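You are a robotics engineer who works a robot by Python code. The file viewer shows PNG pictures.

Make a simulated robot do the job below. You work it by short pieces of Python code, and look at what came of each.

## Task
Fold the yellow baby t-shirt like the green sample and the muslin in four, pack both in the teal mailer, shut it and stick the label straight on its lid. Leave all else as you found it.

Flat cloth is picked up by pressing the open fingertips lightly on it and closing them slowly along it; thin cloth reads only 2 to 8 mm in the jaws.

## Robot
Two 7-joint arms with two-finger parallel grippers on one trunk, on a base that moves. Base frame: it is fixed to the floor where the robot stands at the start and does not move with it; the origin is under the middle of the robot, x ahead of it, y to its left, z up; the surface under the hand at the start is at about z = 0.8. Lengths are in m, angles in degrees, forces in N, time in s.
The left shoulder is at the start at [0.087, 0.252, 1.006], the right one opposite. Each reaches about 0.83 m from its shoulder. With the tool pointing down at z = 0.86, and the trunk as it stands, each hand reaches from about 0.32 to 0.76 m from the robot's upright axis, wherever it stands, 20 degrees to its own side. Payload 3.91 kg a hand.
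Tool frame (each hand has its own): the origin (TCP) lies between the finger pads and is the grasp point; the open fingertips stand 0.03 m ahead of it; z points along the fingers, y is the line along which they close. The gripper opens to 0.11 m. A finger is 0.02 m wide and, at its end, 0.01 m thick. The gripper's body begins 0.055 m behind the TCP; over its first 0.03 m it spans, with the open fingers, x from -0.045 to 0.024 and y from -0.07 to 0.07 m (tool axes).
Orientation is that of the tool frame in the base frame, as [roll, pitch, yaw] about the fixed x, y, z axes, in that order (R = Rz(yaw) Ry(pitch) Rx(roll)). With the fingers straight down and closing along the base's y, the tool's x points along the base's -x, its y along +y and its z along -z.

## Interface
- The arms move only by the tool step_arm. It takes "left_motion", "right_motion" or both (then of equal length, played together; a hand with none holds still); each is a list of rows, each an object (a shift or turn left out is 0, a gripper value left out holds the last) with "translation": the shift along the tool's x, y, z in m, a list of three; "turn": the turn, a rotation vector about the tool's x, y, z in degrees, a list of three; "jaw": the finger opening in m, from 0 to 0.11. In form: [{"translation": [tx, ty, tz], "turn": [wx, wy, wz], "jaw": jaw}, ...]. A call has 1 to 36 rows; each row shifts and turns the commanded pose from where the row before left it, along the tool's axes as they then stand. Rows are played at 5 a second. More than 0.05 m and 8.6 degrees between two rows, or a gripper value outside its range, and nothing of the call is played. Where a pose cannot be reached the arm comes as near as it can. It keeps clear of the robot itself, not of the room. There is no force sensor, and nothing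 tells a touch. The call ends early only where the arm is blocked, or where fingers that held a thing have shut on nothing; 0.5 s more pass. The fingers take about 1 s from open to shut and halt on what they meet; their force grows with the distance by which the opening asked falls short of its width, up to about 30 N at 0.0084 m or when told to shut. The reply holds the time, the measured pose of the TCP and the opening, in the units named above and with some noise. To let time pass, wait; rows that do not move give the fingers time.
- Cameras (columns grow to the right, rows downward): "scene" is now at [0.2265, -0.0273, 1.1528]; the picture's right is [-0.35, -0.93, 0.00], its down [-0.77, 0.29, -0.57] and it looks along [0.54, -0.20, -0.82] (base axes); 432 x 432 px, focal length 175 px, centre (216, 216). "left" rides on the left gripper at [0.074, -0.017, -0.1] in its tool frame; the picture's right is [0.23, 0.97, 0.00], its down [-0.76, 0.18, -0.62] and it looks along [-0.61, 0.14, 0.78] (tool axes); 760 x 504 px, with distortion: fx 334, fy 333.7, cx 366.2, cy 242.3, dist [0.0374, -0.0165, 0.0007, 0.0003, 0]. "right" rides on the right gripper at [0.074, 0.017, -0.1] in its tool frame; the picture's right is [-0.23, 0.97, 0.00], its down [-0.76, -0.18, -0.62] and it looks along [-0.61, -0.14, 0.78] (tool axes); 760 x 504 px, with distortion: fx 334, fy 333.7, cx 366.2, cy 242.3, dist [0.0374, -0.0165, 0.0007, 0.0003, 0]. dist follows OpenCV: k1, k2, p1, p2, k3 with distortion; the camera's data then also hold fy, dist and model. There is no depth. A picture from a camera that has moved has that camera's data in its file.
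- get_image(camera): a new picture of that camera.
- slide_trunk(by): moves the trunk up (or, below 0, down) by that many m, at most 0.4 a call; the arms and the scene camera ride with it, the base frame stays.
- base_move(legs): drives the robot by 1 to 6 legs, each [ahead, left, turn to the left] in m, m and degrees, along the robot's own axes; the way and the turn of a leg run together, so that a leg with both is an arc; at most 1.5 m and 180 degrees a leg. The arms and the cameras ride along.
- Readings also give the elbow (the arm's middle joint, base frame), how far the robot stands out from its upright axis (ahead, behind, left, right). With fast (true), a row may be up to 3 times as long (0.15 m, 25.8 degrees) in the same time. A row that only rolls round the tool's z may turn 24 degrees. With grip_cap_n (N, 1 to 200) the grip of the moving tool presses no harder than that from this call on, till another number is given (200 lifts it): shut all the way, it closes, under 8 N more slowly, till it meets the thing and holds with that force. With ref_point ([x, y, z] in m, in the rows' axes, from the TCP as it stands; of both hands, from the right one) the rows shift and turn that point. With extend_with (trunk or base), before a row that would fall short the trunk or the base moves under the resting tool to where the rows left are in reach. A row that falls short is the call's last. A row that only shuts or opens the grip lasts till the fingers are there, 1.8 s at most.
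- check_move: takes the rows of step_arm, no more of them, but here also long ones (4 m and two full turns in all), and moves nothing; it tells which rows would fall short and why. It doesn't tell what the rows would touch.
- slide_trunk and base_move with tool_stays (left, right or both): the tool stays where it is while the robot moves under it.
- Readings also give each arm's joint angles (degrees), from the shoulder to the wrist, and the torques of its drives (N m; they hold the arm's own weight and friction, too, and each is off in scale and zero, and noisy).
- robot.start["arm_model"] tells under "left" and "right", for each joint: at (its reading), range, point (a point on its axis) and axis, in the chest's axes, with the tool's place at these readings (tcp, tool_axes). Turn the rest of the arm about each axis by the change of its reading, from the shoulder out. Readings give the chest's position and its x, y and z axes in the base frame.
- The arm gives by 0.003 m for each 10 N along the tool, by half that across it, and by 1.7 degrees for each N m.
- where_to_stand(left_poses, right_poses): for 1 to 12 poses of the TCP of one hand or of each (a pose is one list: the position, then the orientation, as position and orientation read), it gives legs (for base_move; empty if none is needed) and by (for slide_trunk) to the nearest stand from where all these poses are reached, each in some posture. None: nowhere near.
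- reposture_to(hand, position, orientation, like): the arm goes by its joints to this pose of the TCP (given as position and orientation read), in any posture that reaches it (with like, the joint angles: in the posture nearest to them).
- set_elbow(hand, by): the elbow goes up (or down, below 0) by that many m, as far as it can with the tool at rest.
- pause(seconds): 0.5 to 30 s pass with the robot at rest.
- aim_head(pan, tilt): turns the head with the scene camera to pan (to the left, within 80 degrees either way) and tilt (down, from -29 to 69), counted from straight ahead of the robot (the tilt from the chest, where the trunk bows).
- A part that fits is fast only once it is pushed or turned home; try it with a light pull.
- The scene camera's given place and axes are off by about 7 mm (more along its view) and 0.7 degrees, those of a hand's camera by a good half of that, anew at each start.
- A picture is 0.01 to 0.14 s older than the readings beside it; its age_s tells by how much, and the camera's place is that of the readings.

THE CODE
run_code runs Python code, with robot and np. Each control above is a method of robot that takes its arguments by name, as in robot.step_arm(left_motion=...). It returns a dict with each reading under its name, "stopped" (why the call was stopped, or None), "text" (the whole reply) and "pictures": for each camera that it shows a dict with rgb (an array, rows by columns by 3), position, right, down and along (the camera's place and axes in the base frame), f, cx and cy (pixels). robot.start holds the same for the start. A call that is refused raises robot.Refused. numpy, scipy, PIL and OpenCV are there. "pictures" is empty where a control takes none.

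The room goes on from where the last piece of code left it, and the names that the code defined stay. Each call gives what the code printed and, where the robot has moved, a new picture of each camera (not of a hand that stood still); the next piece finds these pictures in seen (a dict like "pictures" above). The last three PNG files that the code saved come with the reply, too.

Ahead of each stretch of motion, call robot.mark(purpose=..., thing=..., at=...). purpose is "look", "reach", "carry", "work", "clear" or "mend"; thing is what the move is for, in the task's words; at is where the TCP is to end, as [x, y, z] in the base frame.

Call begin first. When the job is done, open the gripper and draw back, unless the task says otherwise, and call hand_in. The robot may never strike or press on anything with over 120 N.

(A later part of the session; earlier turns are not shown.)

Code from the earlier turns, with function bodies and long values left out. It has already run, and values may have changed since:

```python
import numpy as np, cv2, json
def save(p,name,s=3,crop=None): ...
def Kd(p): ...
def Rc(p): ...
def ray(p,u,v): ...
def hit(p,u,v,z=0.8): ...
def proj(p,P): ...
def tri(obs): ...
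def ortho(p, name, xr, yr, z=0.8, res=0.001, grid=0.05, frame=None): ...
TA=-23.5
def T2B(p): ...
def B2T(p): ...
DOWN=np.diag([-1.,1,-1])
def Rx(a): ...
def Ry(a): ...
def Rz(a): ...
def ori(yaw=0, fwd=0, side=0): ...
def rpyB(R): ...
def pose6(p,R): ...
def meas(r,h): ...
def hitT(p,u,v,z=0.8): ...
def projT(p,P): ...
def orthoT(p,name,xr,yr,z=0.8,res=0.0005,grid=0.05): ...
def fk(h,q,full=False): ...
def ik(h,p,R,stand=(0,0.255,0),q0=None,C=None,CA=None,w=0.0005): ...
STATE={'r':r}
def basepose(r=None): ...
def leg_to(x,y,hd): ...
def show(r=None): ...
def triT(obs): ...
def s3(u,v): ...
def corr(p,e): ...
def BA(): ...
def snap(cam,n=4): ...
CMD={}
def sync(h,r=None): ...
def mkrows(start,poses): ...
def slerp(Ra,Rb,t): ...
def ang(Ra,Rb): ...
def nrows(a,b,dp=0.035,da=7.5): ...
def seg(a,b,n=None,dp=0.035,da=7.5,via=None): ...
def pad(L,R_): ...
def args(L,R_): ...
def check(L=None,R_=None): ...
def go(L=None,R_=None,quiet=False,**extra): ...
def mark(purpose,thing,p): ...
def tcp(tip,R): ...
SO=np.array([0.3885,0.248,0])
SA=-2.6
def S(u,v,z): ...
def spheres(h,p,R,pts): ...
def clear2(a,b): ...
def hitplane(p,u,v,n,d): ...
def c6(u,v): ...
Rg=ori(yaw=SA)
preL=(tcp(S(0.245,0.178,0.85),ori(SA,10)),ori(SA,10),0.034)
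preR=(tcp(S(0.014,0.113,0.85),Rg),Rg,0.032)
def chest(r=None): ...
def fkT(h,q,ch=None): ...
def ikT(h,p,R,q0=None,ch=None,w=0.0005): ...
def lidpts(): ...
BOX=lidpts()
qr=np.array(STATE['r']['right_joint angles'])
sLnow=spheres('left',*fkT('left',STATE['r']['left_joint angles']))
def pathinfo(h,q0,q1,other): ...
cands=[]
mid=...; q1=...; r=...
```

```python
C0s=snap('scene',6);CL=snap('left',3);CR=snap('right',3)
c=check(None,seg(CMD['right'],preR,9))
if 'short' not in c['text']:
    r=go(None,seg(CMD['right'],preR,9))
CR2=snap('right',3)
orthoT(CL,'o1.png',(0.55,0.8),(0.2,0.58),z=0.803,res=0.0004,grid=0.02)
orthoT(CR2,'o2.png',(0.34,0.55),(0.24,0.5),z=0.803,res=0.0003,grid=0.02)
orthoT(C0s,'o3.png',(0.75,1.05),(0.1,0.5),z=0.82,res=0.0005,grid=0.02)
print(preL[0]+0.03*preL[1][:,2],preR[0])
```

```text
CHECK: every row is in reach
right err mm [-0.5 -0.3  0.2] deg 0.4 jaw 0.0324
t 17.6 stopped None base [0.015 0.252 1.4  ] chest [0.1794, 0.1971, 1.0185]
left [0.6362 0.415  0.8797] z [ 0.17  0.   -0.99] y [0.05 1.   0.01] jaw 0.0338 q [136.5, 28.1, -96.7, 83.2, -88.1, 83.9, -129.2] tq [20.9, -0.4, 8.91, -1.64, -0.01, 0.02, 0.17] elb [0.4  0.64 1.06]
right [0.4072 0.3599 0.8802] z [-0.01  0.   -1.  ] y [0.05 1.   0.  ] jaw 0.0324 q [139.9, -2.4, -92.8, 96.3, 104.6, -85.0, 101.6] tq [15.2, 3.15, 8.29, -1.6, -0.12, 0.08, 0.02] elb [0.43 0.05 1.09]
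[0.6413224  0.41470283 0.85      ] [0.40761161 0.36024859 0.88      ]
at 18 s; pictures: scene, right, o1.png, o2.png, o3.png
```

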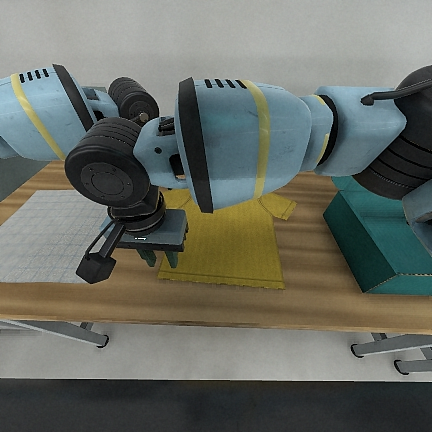

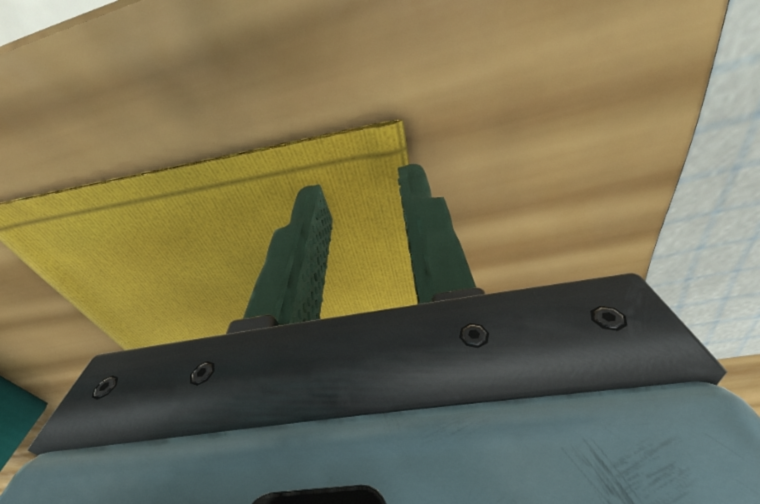

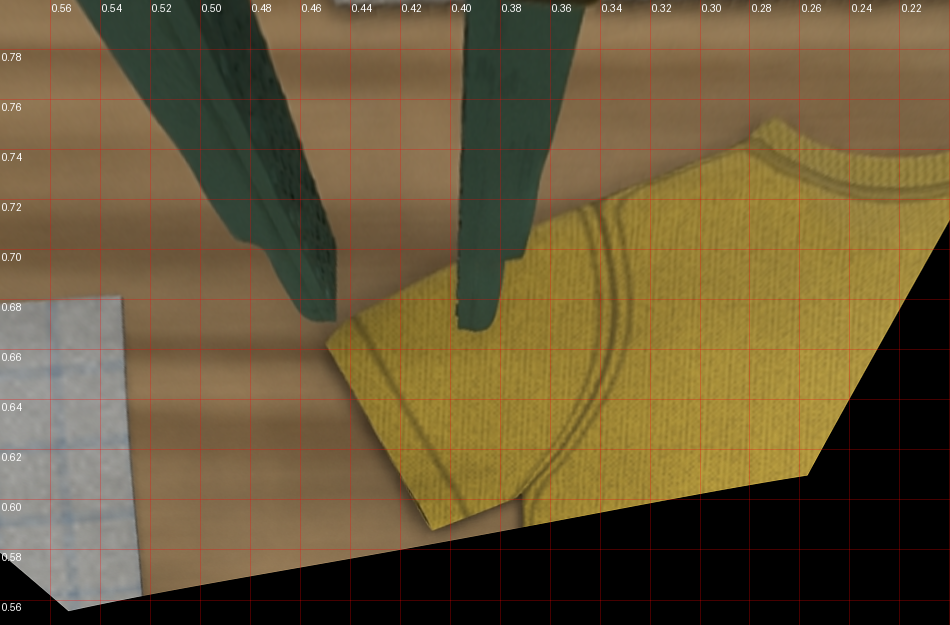

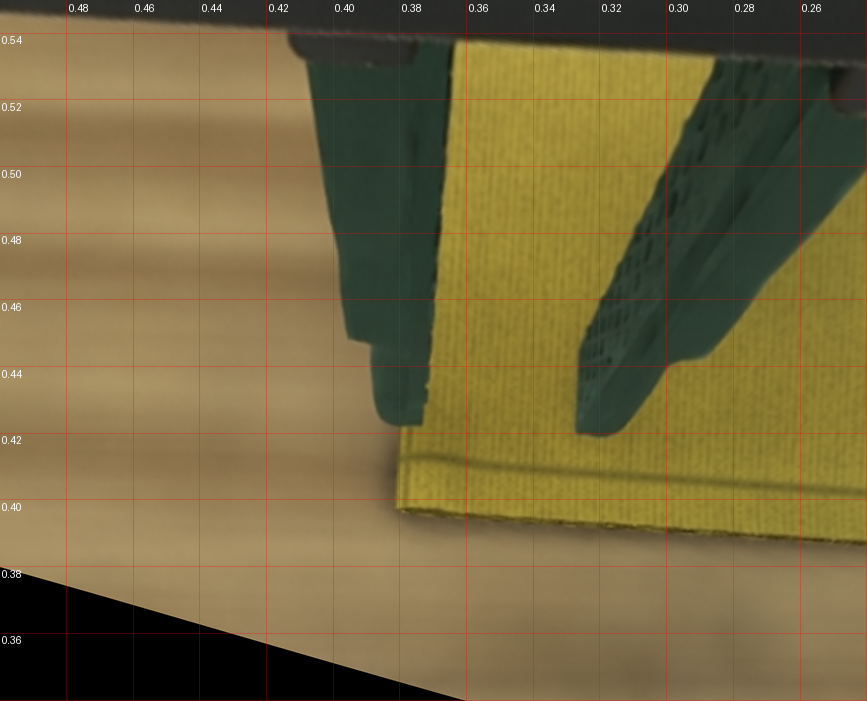

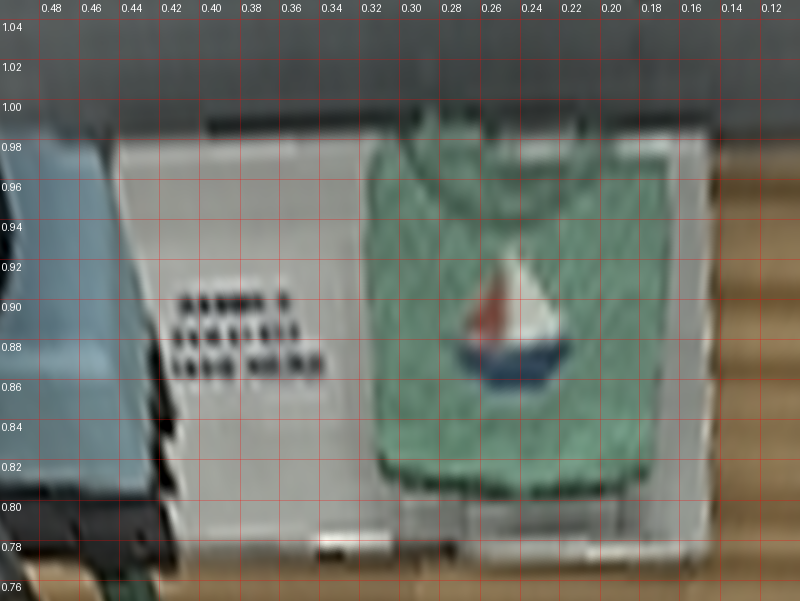

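```python
def jac(h,q):
    P0,_,_=fkT(h,q);J=[]
    for i in range(7):
        d=np.array(q,float);d[i]+=0.01;J.append((fkT(h,d)[0]-P0)/np.radians(0.01))
    return np.array(J).T
def tq(h,n=4): 
    rs=[robot.get_image(camera='scene') for _ in range(n)]
    return np.mean([x[h+'_joint torques'] for x in rs],0) if h+'_joint torques' in rs[0] else np.array(STATE['r'][h+'_joint torques'])
print(robot.get_image(camera='scene').keys())
def force(h,t0,t1=None):
    t1=np.array(STATE['r'][h+'_joint torques']) if t1 is None else t1
    J=jac(h,STATE['r'][h+'_joint angles']);return (-(J[2]@(t1-t0))/(J[2]@J[2])).round(1)
T0={h:np.array(STATE['r'][h+'_joint torques']) for h in ('left','right')}
RL=preL[1]
gL=np.array([0.641,0.4135,0.8]);gR=np.array([0.410,0.358,0.8])
def at(g,z,R,j=None): return (tcp([g[0],g[1],z],R),R,j)
mark('reach','yellow baby t-shirt',at(gL,0.802,RL)[0])
r=go(seg(CMD['left'],at(gL,0.812,RL),2)+[at(gL,0.806,RL),at(gL,0.803,RL)],seg(CMD['right'],at(gR,0.812,Rg),2)+[at(gR,0.805,Rg),at(gR,0.8015,Rg)])
print([force(h,T0[h]) for h in T0])
```

```text
dict_keys(['stopped', 'text', 'taken', 'pictures'])
left err mm [-0.2  0.4  4.6] deg 0.1 jaw 0.0336
right err mm [-1.2  0.3  4.2] deg 0.4 jaw 0.0324
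t 18.7 stopped None base [0.015 0.252 1.4  ] chest [0.1785, 0.1973, 1.0188]
left [0.6356 0.4139 0.8371] z [ 0.18 -0.   -0.98] y [0.05 1.   0.01] jaw 0.0336 q [132.5, 28.3, -98.1, 84.2, -91.4, 80.1, -127.9] tq [15.21, -1.17, 6.28, -0.59, 0.21, -0.11, 0.21] elb [0.4  0.64 1.04]
right [0.4088 0.3583 0.8357] z [-0.01  0.   -1.  ] y [0.05 1.   0.  ] jaw 0.0324 q [135.7, -2.3, -96.4, 97.4, 99.8, -81.8, 102.4] tq [13.39, 1.33, 5.87, -0.72, 0.22, 0.03, -0.03] elb [0.43 0.05 1.06]
[np.float64(9.8), np.float64(7.2)]
at 19 s; pictures: scene, right, left
```

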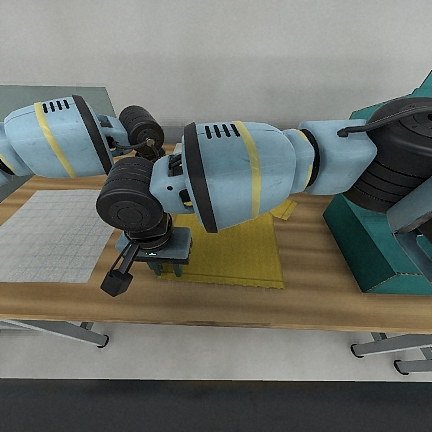

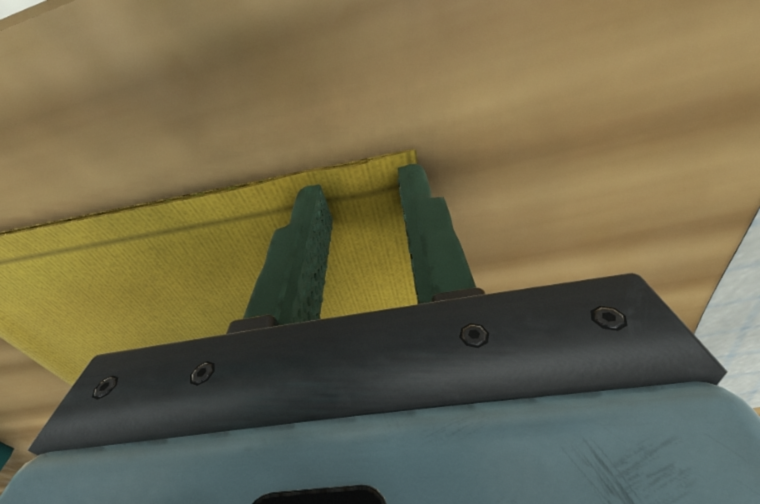

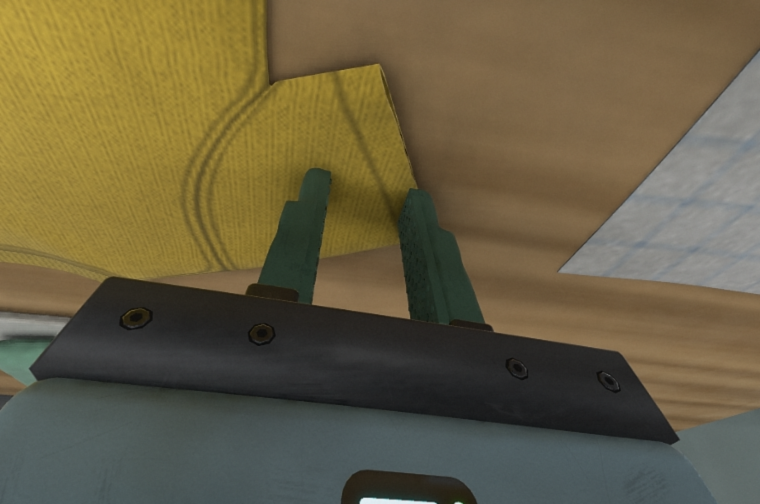

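```python
VS=Rz(SA)@np.array([0,1.,0]);US=Rz(SA)@np.array([1.,0,0])
def pinch(h,shift,n=6,end=0.004):
    p,R,j=CMD[h];out=[]
    for i in range(1,n+1):
        jj=j+(end-j)*i/n;out.append((p+np.array(shift)*(j-jj)/2,R,jj))
    out.append((out[-1][0],R,0.0));return out
mark('work','yellow baby t-shirt',CMD['left'][0]-VS*0.015)
r=go(pinch('left',-VS),pinch('right',-VS))
```

```text
left err mm [0.4 1.3 4.4] deg 0.2 jaw 0.0038
right err mm [-1.8  1.8  4.4] deg 0.5 jaw 0.0043
t 25.0 stopped None base [0.015 0.252 1.4  ] chest [0.179, 0.1976, 1.017]
left [0.6355 0.3999 0.8369] z [ 0.18  0.   -0.98] y [0.04 1.   0.01] jaw 0.0038 q [132.6, 26.4, -97.8, 83.5, -91.5, 80.5, -126.5] tq [16.03, -1.86, 6.52, -0.89, 0.46, -0.3, 0.19] elb [0.4  0.63 1.04]
right [0.4075 0.3458 0.8359] z [ 0.    0.01 -1.  ] y [0.05 1.   0.01] jaw 0.0043 q [137.1, -0.1, -97.2, 100.5, 100.1, -80.4, 103.3] tq [12.7, 1.9, 4.63, -0.55, 0.19, -0.46, -0.01] elb [0.43 0.04 1.07]
at 25 s; pictures: scene, right, left
```

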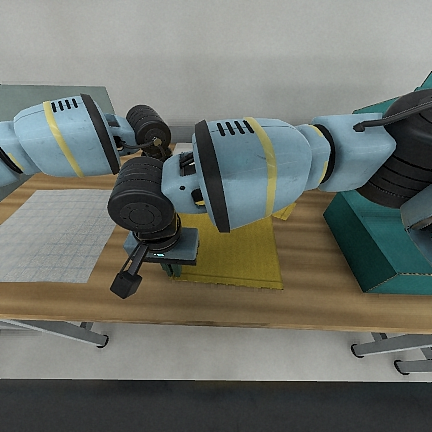

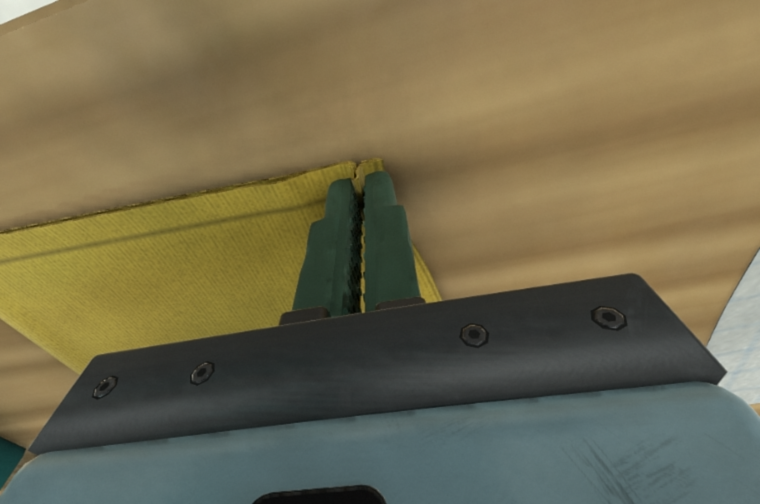

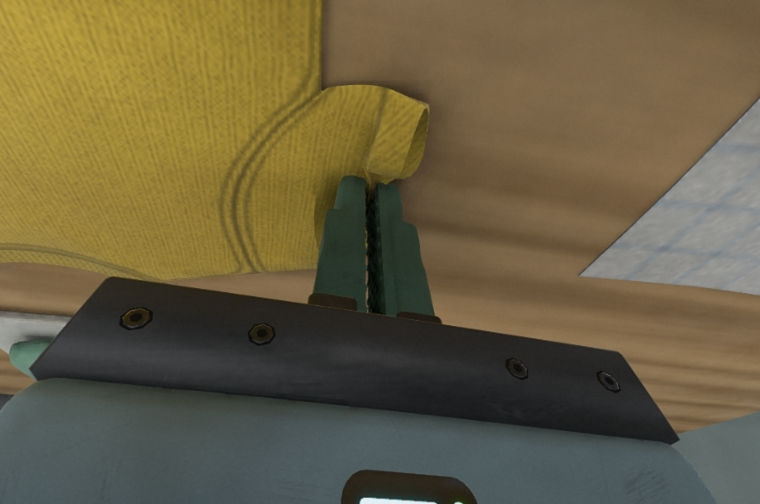

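```python
def tipof(c): return np.array(c[0])+0.03*c[1][:,2]
def toS(p): q=Rz(SA).T@(np.array(p)-SO);return q
def sim(L,R_,box=None,step=2,verbose=True):
    box=BOX if box is None else box
    if L and R_: L,R_=pad(L,R_)
    n=len(L or R_);q={h:np.array(STATE['r'][h+'_joint angles']) for h in ('left','right')};ch=chest()
    for i in sorted(set(list(range(0,n,step))+[n-1])):
        s={};msg=''
        for h,ps in (('left',L),('right',R_)):
            if ps:
                q[h],e,a,_=ikT(h,ps[i][0],ps[i][1],q0=q[h],ch=ch,w=0.002)
                msg+=' %s %s e%.3f'%(h[0],q[h].round().astype(int),e)
            s[h]=spheres(h,*fkT(h,q[h],ch))
        c=clear2(s['left'],s['right']);bl=clear2(s['left'],box);br=clear2(s['right'],box)
        print(i,msg,'LR',float(c[0]),c[1],'box',float(bl[0]),bl[1][0],float(br[0]),br[1][0])
def arc(h,end,height,Rend,n,z0=0.806,Rpow=1.0):
    a=tipof(CMD[h]);a[2]=z0;R0=CMD[h][1];out=[];end=np.array(end,float)
    for i in range(1,n+1):
        t=i/n;s=(1-np.cos(np.pi*t))/2;s=0.75*s+0.25*t
        p=a+(end-a)*s;p[2]+=height*np.sin(np.pi*t)**0.9 if i<n else 0
        R=slerp(R0,Rend,t**Rpow);out.append((tcp(p,R),R,None))
    return out
print(toS(tipof(CMD['left'])),toS(tipof(CMD['right'])))
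PL=arc('left',S(0.245,-0.008,0.820),0.052,ori(SA,12,12),12)
PR=arc('right',S(0.015,0.050,0.821),0.016,ori(SA,0,42),12)
sim(PL,PR);check(PL,PR)
save(seen['right'],'a1.png',4,(260,100,500,280));save(seen['left'],'a2.png',4,(260,60,500,280))
```

```text
[0.24473249 0.16178378 0.803     ] [0.01648794 0.09686207 0.8015    ]
0  l [ 134   25  -97   83  -91   82 -126] e0.000 r [137   3 -96 103  99 -79 103] e0.000 LR 0.047 (13, 11) box 0.293 5 0.098 20
2  l [ 136   21  -97   80  -90   86 -125] e0.000 r [136   8 -94 109  97 -74 104] e0.000 LR 0.048 (13, 11) box 0.263 5 0.087 20
4  l [ 138   14  -97   76  -89   88 -123] e0.000 r [134  15 -93 114  94 -69 104] e0.000 LR 0.049 (13, 12) box 0.223 5 0.086 20
6  l [ 138    7  -97   71  -89   90 -122] e0.000 r [132  21 -92 120  91 -64 103] e0.000 LR 0.045 (13, 12) box 0.179 5 0.087 22
8  l [ 138    0  -98   65  -90   91 -121] e0.000 r [129  27 -91 124  88 -58 102] e0.000 LR 0.042 (13, 12) box 0.14 5 0.076 22
10  l [ 136   -5 -100   60  -91   90 -121] e0.000 r [125  33 -91 127  84 -51 100] e0.000 LR 0.041 (13, 12) box 0.117 5 0.056 21
11  l [ 135   -7 -101   59  -92   90 -120] e0.000 r [122  35 -91 128  82 -48  99] e0.000 LR 0.04 (13, 12) box 0.109 15 0.042 21
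CHECK: every row is in reach
at 25 s; pictures: scene, a1.png, a2.png
```

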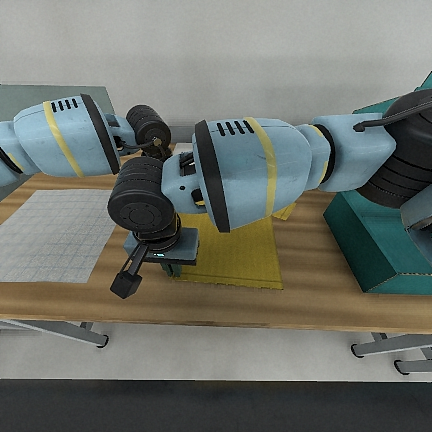

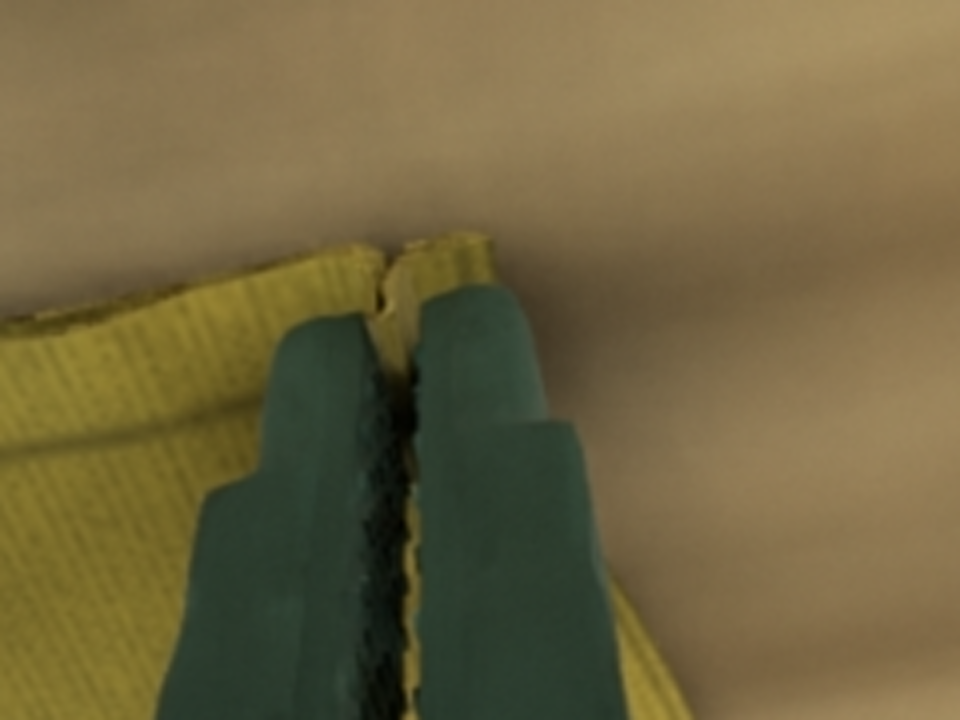

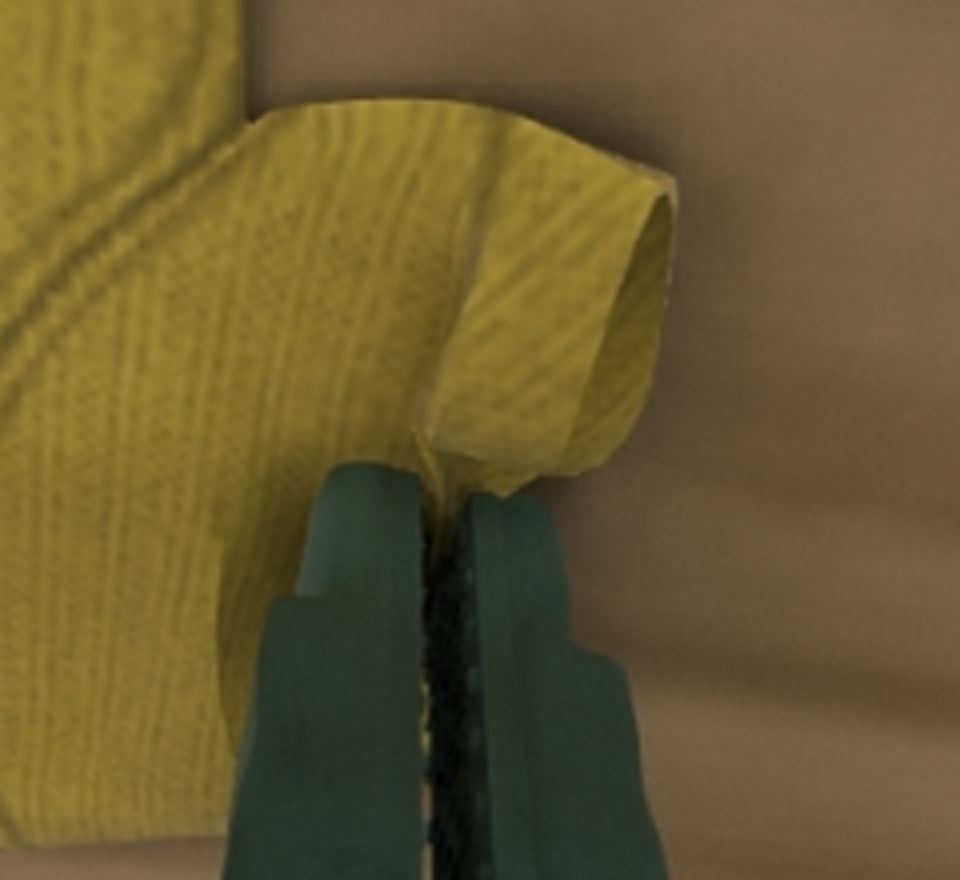

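```python
PR=arc('right',S(0.015,0.050,0.821),0.016,ori(SA,0,36),12)
mark('work','yellow baby t-shirt',PL[-1][0])
r=go(PL[:9],PR[:9])
save(snap('scene',3),'a1.png',4,(100,120,340,320))
```

```text
left err mm [ 0.5  0.5 -0.2] deg 0.3 jaw 0.0026
right err mm [-1.2 -0.3  1.1] deg 0.2 jaw 0.0043
t 27.4 stopped None base [0.015 0.252 1.4  ] chest [0.1798, 0.1974, 1.0174]
left [0.6286 0.254  0.8845] z [ 0.2   0.15 -0.97] y [0.05 0.99 0.16] jaw 0.0026 q [137.7, 0.3, -98.1, 65.4, -89.9, 90.3, -120.8] tq [21.3, 0.94, 7.96, -2.57, -0.11, 0.24, 0.12] elb [0.42 0.48 1.07]
right [0.4052 0.2914 0.858 ] z [-0.    0.46 -0.89] y [0.05 0.89 0.46] jaw 0.0043 q [130.1, 24.8, -90.7, 122.6, 89.5, -62.0, 103.0] tq [14.79, 0.25, 7.98, -0.84, -0.01, 0.37, -0.03] elb [ 0.43 -0.1   1.03]
at 27 s; pictures: scene, right, left, a1.png
```

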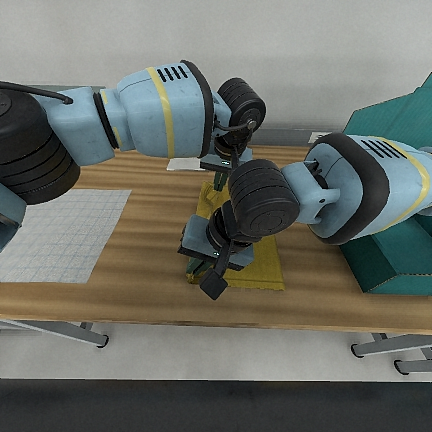

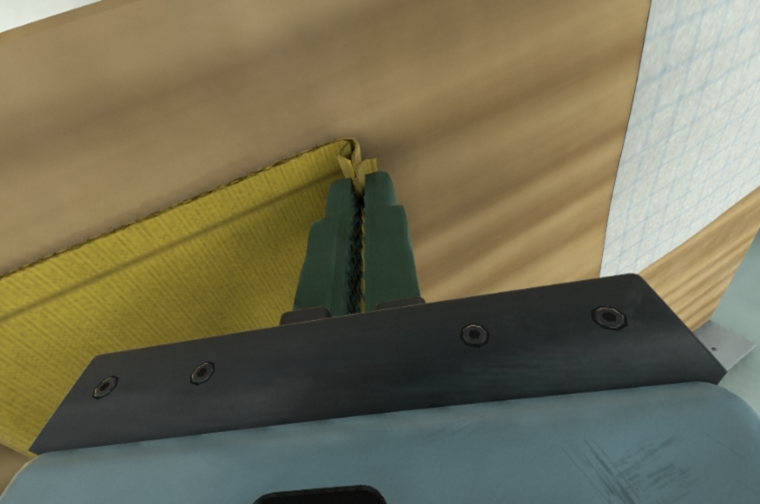

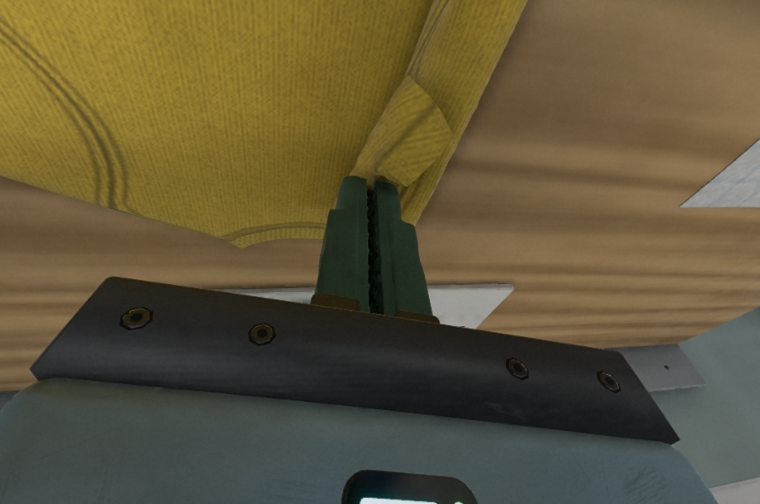

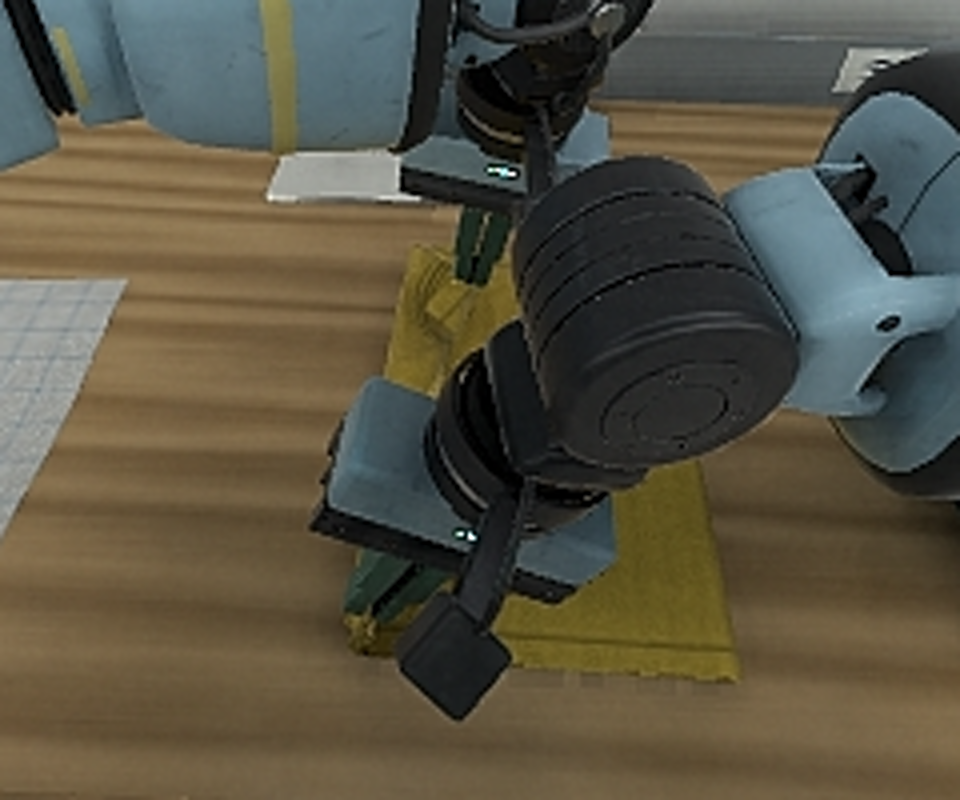

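```python
def orthoS(p,name,ur=(-0.06,0.42),vr=(-0.26,0.2),z=0.806,res=0.0005,grid=0.02):
    return ortho(p,name,ur,vr,z,res,grid,(T2B(SO)[:2],TA+SA))
orthoS(snap('left',2),'o1.png',z=0.808);orthoS(snap('right',2),'o2.png',(-0.04,0.12),(-0.12,0.14),z=0.808,res=0.0003)
```

```text
at 27 s; pictures: o1.png, o2.png
```

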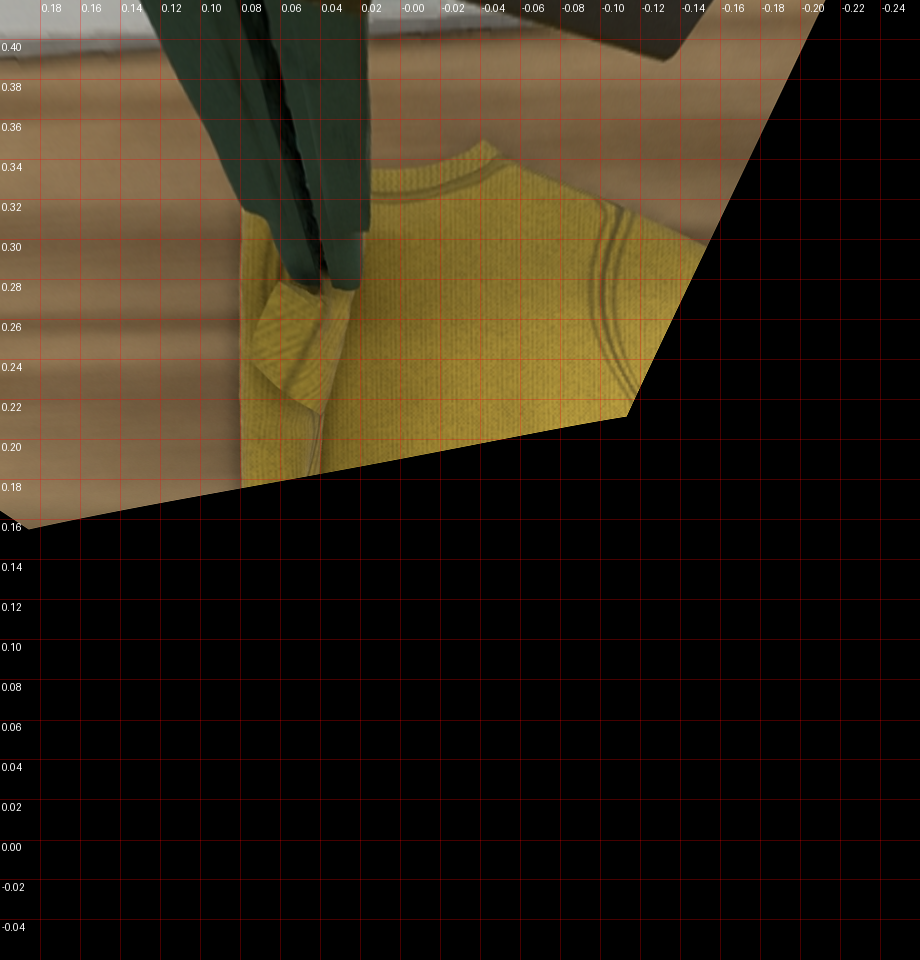

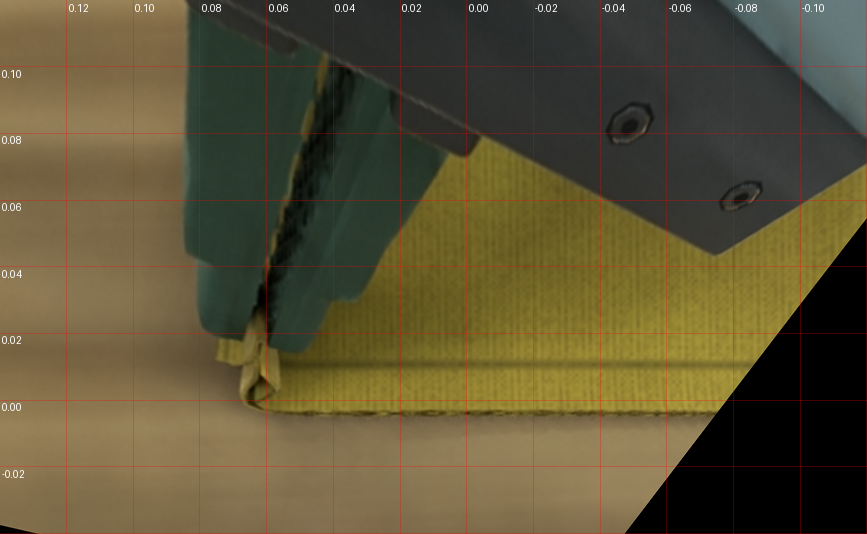

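```python
PL2=PL[9:];PR2=PR[9:]
def release(pose,d,opn=0.024,slide=0.028,rise=0.012):
    # d: unit direction of travel; the leading (lower) finger keeps its height
    p,R,_=pose;d=np.array(d);y=R[:,1]*(1 if R[:,1]@d<0 else -1);up=max(y[2],0)
    out=[]
    for f in (0.5,1.0):
        out.append((p+d*opn*f*0.45+[0,0,up*opn*f/2],R,0.004+opn*f))
    p1=out[-1][0]
    out.append((p1+d*slide*0.5+[0,0,rise*0.3],R,None));out.append((p1+d*slide+[0,0,rise],R,None))
    out.append((p1+d*slide*1.3+[0,0,rise+0.025],R,None))
    return out
r=go(PL2,PR2,quiet=True)
pl=snap('left',1);pr=snap('right',1)
RLs=release(PL2[-1],-VS);RRs=release(PR2[-1],-VS)
sim(RLs,RRs,step=4)
mark('clear','yellow baby t-shirt',RLs[-1][0])
r=go(RLs,RRs)
orthoS(snap('left',2),'o1.png',z=0.808);orthoS(snap('right',2),'o2.png',(-0.04,0.16),(-0.12,0.14),z=0.808,res=0.0003)
```

```text
left err mm [0.5 0.1 0.1] deg 0.2 jaw 0.0024
right err mm [-1.2  0.3  0.7] deg 0.1 jaw 0.0043
0  l [ 135   -8 -101   58  -92   90 -120] e0.000 r [126  33 -91 127  85 -54 100] e0.000 LR 0.042 (13, 12) box 0.104 15 0.062 21
4  l [ 137  -17  -99   45  -90   94 -125] e0.000 r [129  41 -86 131  95 -57  95] e0.000 LR 0.041 (18, 11) box 0.059 5 0.077 21
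left err mm [  0.7  16.1 -30.2] deg 0.2 jaw 0.0286
right err mm [ -1.    9.1 -24.2] deg 0.1 jaw 0.0283
t 30.2 stopped None base [0.015 0.252 1.4  ] chest [0.1797, 0.1971, 1.017]
left [0.6252 0.1917 0.8581] z [ 0.21  0.2  -0.96] y [0.05 0.98 0.22] jaw 0.0286 q [128.0, -12.6, -87.1, 50.9, -105.7, 98.0, -123.4] tq [20.69, 0.15, 6.59, -0.31, -0.15, 0.08, 0.2] elb [0.42 0.41 1.02]
right [0.4027 0.2416 0.8651] z [ 0.    0.59 -0.81] y [0.04 0.81 0.59] jaw 0.0283 q [127.1, 39.0, -89.0, 131.0, 89.8, -54.8, 96.7] tq [14.11, -0.08, 7.55, -0.6, 0.0, 0.51, -0.02] elb [ 0.39 -0.18  1.01]
at 30 s; pictures: scene, right, left, o1.png, o2.png
```

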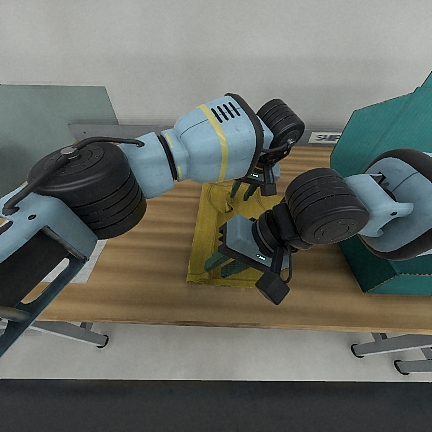

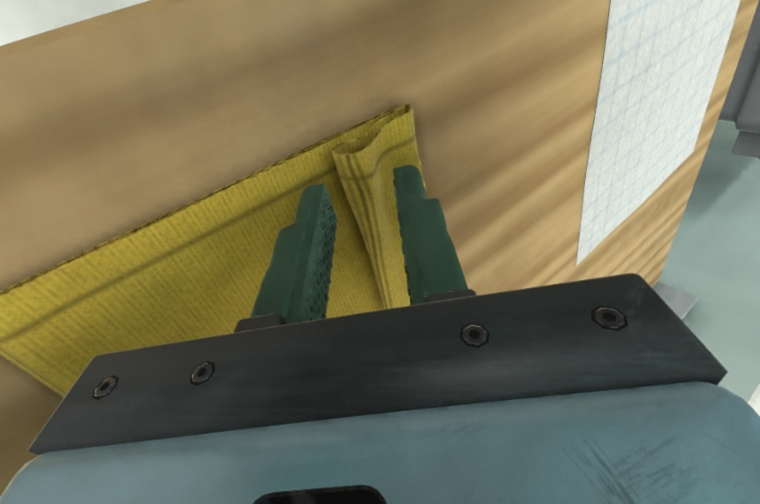

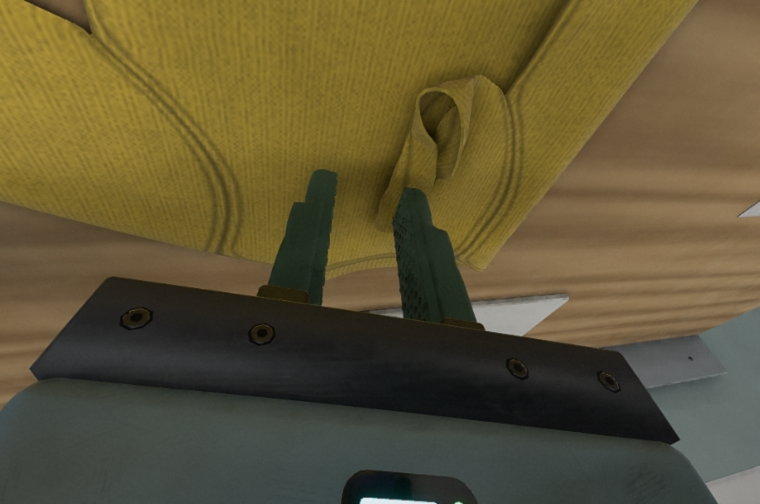

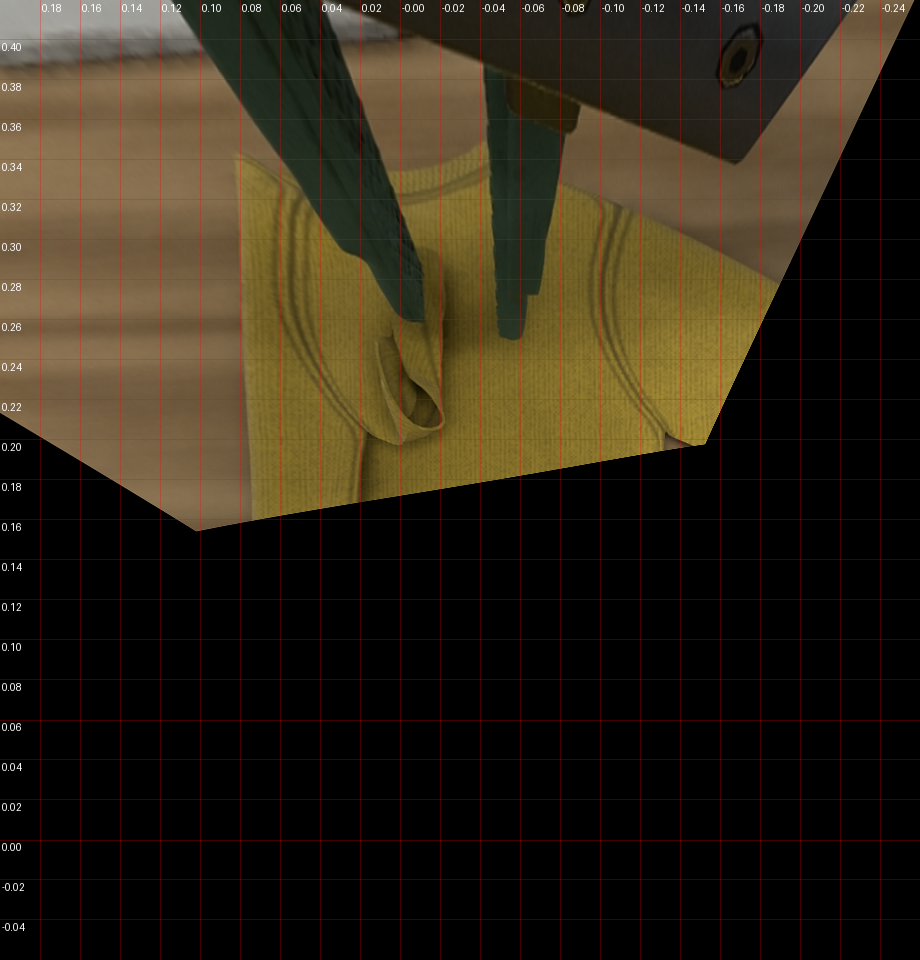

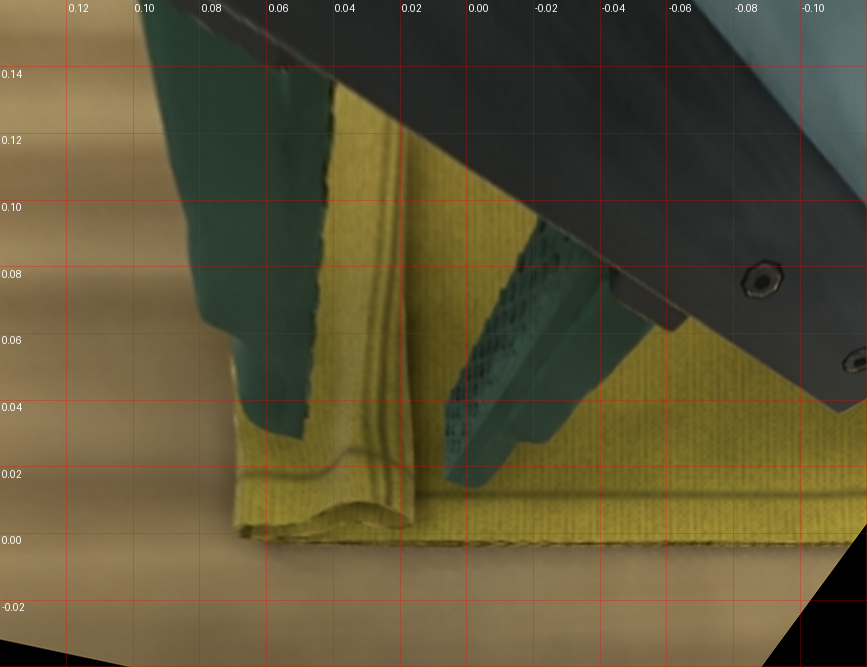

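```python
print(r['text'][:700]); print(r.keys())
print(RLs[-2][0],RRs[-2][0],RLs[-3][0],RRs[-3][0])
```

```text
clock: 30.2
left_position: [0.6498, -0.0735, 0.8581]
left_orientation: [167.3, 11.1, 151.2]
left_grip_width: 0.0286
left_joint angles: [128.0, -12.6, -87.1, 50.9, -105.7, 98.0, -123.4]
left_joint torques: [20.69, 0.15, 6.59, -0.31, -0.15, 0.08, 0.2]
left_elbow: [0.5462, 0.21, 1.0211]
left hand out of reach, approached as far as the arm can: row 4 (row 4: the arm would meet the robot's body; short by 0.008 m and 0.0 degrees)
right_position: [0.4656, 0.061, 0.8651]
right_orientation: [144.1, -1.4, 154.4]
right_grip_width: 0.0283
right_joint angles: [127.1, 39.0, -89.0, 131.0, 89.8, -54.8, 96.7]
right_joint torques: [14.11, -0.08, 7.55, -0.6, 0.0, 0.51, -0.02]
right_elbow: [0.2869, -0.319, 1.01
dict_keys(['stopped', 'text', 'clock', 'left_position', 'left_orientation', 'left_grip_width', 'left_joint angles', 'left_joint torques', 'left_elbow', 'left hand out of reach, approached as far as the arm can', 'right_position', 'right_orientation', 'right_grip_width', 'right_joint angles', 'right_joint torques', 'right_elbow', "left joints allow a turn about the tool's z of", "right joints allow a turn about the tool's z of", 'trunk travel left (down, up)', 'robot x, y, heading', 'stands out', 'chest position', 'chest axes', 'head pan, tilt', 'pictures'])
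[0.62488745 0.1840332  0.86330626] [0.40399262 0.24087447 0.86431667] [0.62552253 0.19801878 0.85490626] [0.40462771 0.25486006 0.85591667]
at 30 s; pictures: none, as the robot has not moved
```

```python
sync('left');sync('right')
CMD['left']=CMD['left'][:2]+(0.028,);CMD['right']=CMD['right'][:2]+(0.028,)
def go(L=None,R_=None,quiet=False,force_=False,**extra):
    kw,end=args(L,R_)
    if not force_:
        c=robot.check_move(**kw)
        if 'every row is in reach' not in c['text']: raise RuntimeError('NOT MOVED: '+c['text'])
    r=robot.step_arm(**kw,**extra);STATE['r']=r
    odd=[k for k in r if 'reach' in k or 'short' in k or 'block' in k or 'back' in k]
    for h in end:
        CMD[h]=end[h];p,R=meas(r,h)
        print(h,'err mm',((p-CMD[h][0])*1000).round(1),'deg',round(ang(R,CMD[h][1]),1),'jaw',r[h+'_grip_width'])
    if r['stopped'] or odd:
        print('STOPPED',r['stopped'],[(k,r[k]) for k in odd])
        for h in end: sync(h)
        show(r);raise RuntimeError('stopped')
    if not quiet: show(r)
    return r
def ori2(yaw=0,fwd=0,side=0): return Rz(yaw)@Rx(side)@Ry(-fwd)@DOWN
ch=chest()
for lf in (0,8):
  Rl=ori2(SA,lf);qL=ikT('left',tcp(S(0.016,-0.11,0.806),Rl),Rl,q0=[138,-2,-97,95,-78,82,-85],w=0.002)[0];sL=spheres('left',*fkT('left',qL))
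  print('left',qL.round())
  for yaw in (-15,0,15,30):
    for fwd in (20,30,40):
        Rr=ori2(yaw,fwd);q,e,a,pts=ikT('right',tcp(S(0.243,-0.168,0.806),Rr),Rr,q0=[140,35,-100,95,95,-75,50],w=0.002)
        s=spheres('right',*fkT('right',q));b=clear2(s,BOX);c=clear2(sL,s)
        print(yaw,fwd,q.round(),pts[3].round(2),'box',float(b[0]),b[1][0],BOX[0][b[1][1]].round(2),'LR',float(c[0]),c[1])
```

```text
left [137.  -7. -97.  95. -79.  81. -84.]
-15 20 [ 138.   37. -106.  102.   78.  -77.   83.] [ 0.39 -0.17  1.06] box 0.005 5 [0.59 0.01 0.94] LR 0.031 (6, 13)
-15 30 [ 136.   39. -105.  109.   65.  -79.   91.] [ 0.39 -0.18  1.05] box 0.022 5 [0.59 0.01 0.94] LR 0.018 (6, 13)
-15 40 [ 133.   39. -104.  115.   51.  -83.   98.] [ 0.39 -0.18  1.03] box 0.039 4 [ 0.59 -0.    0.93] LR 0.004 (12, 15)
0 20 [ 138.   40. -105.  103.   79.  -72.   67.] [ 0.38 -0.19  1.06] box -0.006 5 [0.59 0.01 0.94] LR 0.024 (4, 13)
0 30 [ 136.   44. -104.  111.   65.  -71.   75.] [ 0.37 -0.2   1.04] box 0.006 5 [ 0.59 -0.    0.93] LR 0.011 (4, 13)
0 40 [ 131.   46. -102.  118.   49.  -72.   83.] [ 0.37 -0.21  1.02] box 0.022 4 [ 0.59 -0.01  0.92] LR 0.011 (4, 14)
15 20 [ 137.   43. -104.  103.   82.  -68.   49.] [ 0.37 -0.2   1.05] box -0.01 5 [ 0.59 -0.    0.93] LR 0.032 (4, 13)
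15 30 [ 135.   48. -104.  111.   69.  -63.   57.] [ 0.36 -0.22  1.04] box -0.009 5 [ 0.59 -0.    0.93] LR 0.023 (4, 13)
15 40 [ 130.   52. -102.  118.   53.  -60.   65.] [ 0.34 -0.24  1.02] box 0.004 5 [ 0.59 -0.01  0.92] LR 0.025 (4, 14)
30 20 [ 136.   45. -103.  102.   86.  -66.   30.] [ 0.37 -0.21  1.05] box -0.014 15 [0.59 0.02 1.01] LR 0.057 (4, 13)
30 30 [ 135.   51. -103.  109.   77.  -57.   35.] [ 0.35 -0.23  1.04] box -0.016 5 [ 0.59 -0.01  0.92] LR 0.053 (4, 13)
30 40 [ 131.   56. -102.  115.   64.  -49.   42.] [ 0.33 -0.25  1.02] box -0.015 5 [ 0.59 -0.02  0.91] LR 0.058 (4, 14)
left [140.  -8. -98. 100. -85.  79. -77.]
-15 20 [ 138.   37. -106.  102.   78.  -77.   83.] [ 0.39 -0.17  1.06] box 0.005 5 [0.59 0.01 0.94] LR 0.046 (6, 13)
-15 30 [ 136.   39. -105.  109.   65.  -79.   91.] [ 0.39 -0.18  1.05] box 0.022 5 [0.59 0.01 0.94] LR 0.032 (6, 13)
-15 40 [ 133.   39. -104.  115.   51.  -83.   98.] [ 0.39 -0.18  1.03] box 0.039 4 [ 0.59 -0.    0.93] LR 0.025 (12, 15)
0 20 [ 138.   40. -105.  103.   79.  -72.   67.] [ 0.38 -0.19  1.06] box -0.006 5 [0.59 0.01 0.94] LR 0.039 (4, 13)
0 30 [ 136.   44. -104.  111.   65.  -71.   75.] [ 0.37 -0.2   1.04] box 0.006 5 [ 0.59 -0.    0.93] LR 0.025 (4, 13)
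0 40 [ 131.   46. -102.  118.   49.  -72.   83.] [ 0.37 -0.21  1.02] box 0.022 4 [ 0.59 -0.01  0.92] LR 0.024 (4, 13)
15 20 [ 137.   43. -104.  103.   82.  -68.   49.] [ 0.37 -0.2   1.05] box -0.01 5 [ 0.59 -0.    0.93] LR 0.046 (4, 13)
15 30 [ 135.   48. -104.  111.   69.  -63.   57.] [ 0.36 -0.22  1.04] box -0.009 5 [ 0.59 -0.    0.93] LR 0.036 (4, 13)
15 40 [ 130.   52. -102.  118.   53.  -60.   65.] [ 0.34 -0.24  1.02] box 0.004 5 [ 0.59 -0.01  0.92] LR 0.037 (4, 13)
30 20 [ 136.   45. -103.  102.   86.  -66.   30.] [ 0.37 -0.21  1.05] box -0.014 15 [0.59 0.02 1.01] LR 0.069 (4, 13)
30 30 [ 135.   51. -103.  109.   77.  -57.   35.] [ 0.35 -0.23  1.04] box -0.016 5 [ 0.59 -0.01  0.92] LR 0.064 (4, 13)
30 40 [ 131.   56. -102.  115.   64.  -49.   42.] [ 0.33 -0.25  1.02] box -0.015 5 [ 0.59 -0.02  0.91] LR 0.068 (4, 13)
at 30 s; pictures: none, as the robot has not moved
```

```python
def boxdist(p,R,P,lo,hi):
    c=(P-p)@R;d=np.maximum(np.maximum(np.array(lo)-c,c-np.array(hi)),0);return float(np.linalg.norm(d,axis=1).min())
def bodyclear(p,R,P=None):
    P=BOX[0] if P is None else P
    return round(min(boxdist(p,R,P,(-0.045,-0.07,-0.085),(0.024,0.07,-0.055)),boxdist(p,R,P,(-0.045,-0.06,-0.11),(0.024,0.06,-0.085))),3)
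def armclear(s,box=None):
    box=BOX if box is None else box
    return clear2((s[0][12:],s[1][12:]),box)
for lyaw,lf in ((SA,10),(-15,10)):
  Rl=ori2(lyaw,lf);qL=ikT('left',tcp(S(0.014,-0.11,0.806),Rl),Rl,q0=[138,-2,-97,95,-78,82,-85],w=0.002)[0];sL=spheres('left',*fkT('left',qL))
  print('left',lyaw,qL.round())
  for yaw in (-35,-25,-15):
    for fwd in (20,27,34):
        Rr=ori2(yaw,fwd);p=tcp(S(0.245,-0.165,0.806),Rr);q,e,a,pts=ikT('right',p,Rr,q0=[140,35,-100,95,95,-75,50],w=0.002)
        s=spheres('right',*fkT('right',q));b=armclear(s);c=clear2(sL,s)
        print(yaw,fwd,q.round(),'body',bodyclear(p,Rr),'arm',float(b[0]),b[1][0]+12,BOX[0][b[1][1]].round(2),'LR',float(c[0]),c[1])
```

```text
left -2.6 [141.  -8. -99. 102. -87.  79. -75.]
-35 20 [ 139.   32. -107.   97.   80.  -83.  102.] body 0.014 arm 0.014 17 [0.59 0.02 1.03] LR 0.077 (8, 13)
-35 27 [ 138.   31. -107.  101.   73.  -85.  107.] body 0.026 arm 0.026 17 [0.59 0.02 1.03] LR 0.067 (10, 13)
-35 34 [ 137.   30. -107.  104.   65.  -89.  112.] body 0.039 arm 0.037 17 [0.59 0.02 1.01] LR 0.053 (15, 17)
-25 20 [ 139.   34. -107.   99.   79.  -80.   93.] body 0.008 arm 0.02 17 [0.59 0.01 1.03] LR 0.063 (8, 13)
-25 27 [ 138.   35. -106.  104.   70.  -82.   99.] body 0.016 arm 0.034 17 [0.59 0.01 1.02] LR 0.053 (8, 13)
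-25 34 [ 136.   34. -106.  108.   61.  -85.  104.] body 0.028 arm 0.046 17 [0.59 0.02 1.01] LR 0.047 (8, 13)
-15 20 [ 138.   37. -106.  101.   79.  -77.   83.] body 0.007 arm 0.024 16 [0.59 0.02 1.02] LR 0.054 (6, 13)
-15 27 [ 137.   38. -105.  106.   69.  -78.   89.] body 0.01 arm 0.041 17 [ 0.59 -0.    1.02] LR 0.043 (6, 13)
-15 34 [ 135.   38. -105.  111.   59.  -80.   94.] body 0.018 arm 0.055 17 [ 0.59 -0.    1.01] LR 0.038 (6, 13)
left -15 [140.  -7. -98. 103. -88.  78. -87.]
-35 20 [ 139.   32. -107.   97.   80.  -83.  102.] body 0.014 arm 0.014 17 [0.59 0.02 1.03] LR 0.067 (10, 13)
-35 27 [ 138.   31. -107.  101.   73.  -85.  107.] body 0.026 arm 0.026 17 [0.59 0.02 1.03] LR 0.057 (10, 13)
-35 34 [ 137.   30. -107.  104.   65.  -89.  112.] body 0.039 arm 0.037 17 [0.59 0.02 1.01] LR 0.052 (10, 13)
-25 20 [ 139.   34. -107.   99.   79.  -80.   93.] body 0.008 arm 0.02 17 [0.59 0.01 1.03] LR 0.059 (10, 13)
-25 27 [ 138.   35. -106.  104.   70.  -82.   99.] body 0.016 arm 0.034 17 [0.59 0.01 1.02] LR 0.047 (10, 13)
-25 34 [ 136.   34. -106.  108.   61.  -85.  104.] body 0.028 arm 0.046 17 [0.59 0.02 1.01] LR 0.042 (10, 13)
-15 20 [ 138.   37. -106.  101.   79.  -77.   83.] body 0.007 arm 0.024 16 [0.59 0.02 1.02] LR 0.053 (8, 13)
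-15 27 [ 137.   38. -105.  106.   69.  -78.   89.] body 0.01 arm 0.041 17 [ 0.59 -0.    1.02] LR 0.042 (8, 13)
-15 34 [ 135.   38. -105.  111.   59.  -80.   94.] body 0.018 arm 0.055 17 [ 0.59 -0.    1.01] LR 0.036 (8, 13)
at 30 s; pictures: none, as the robot has not moved
```

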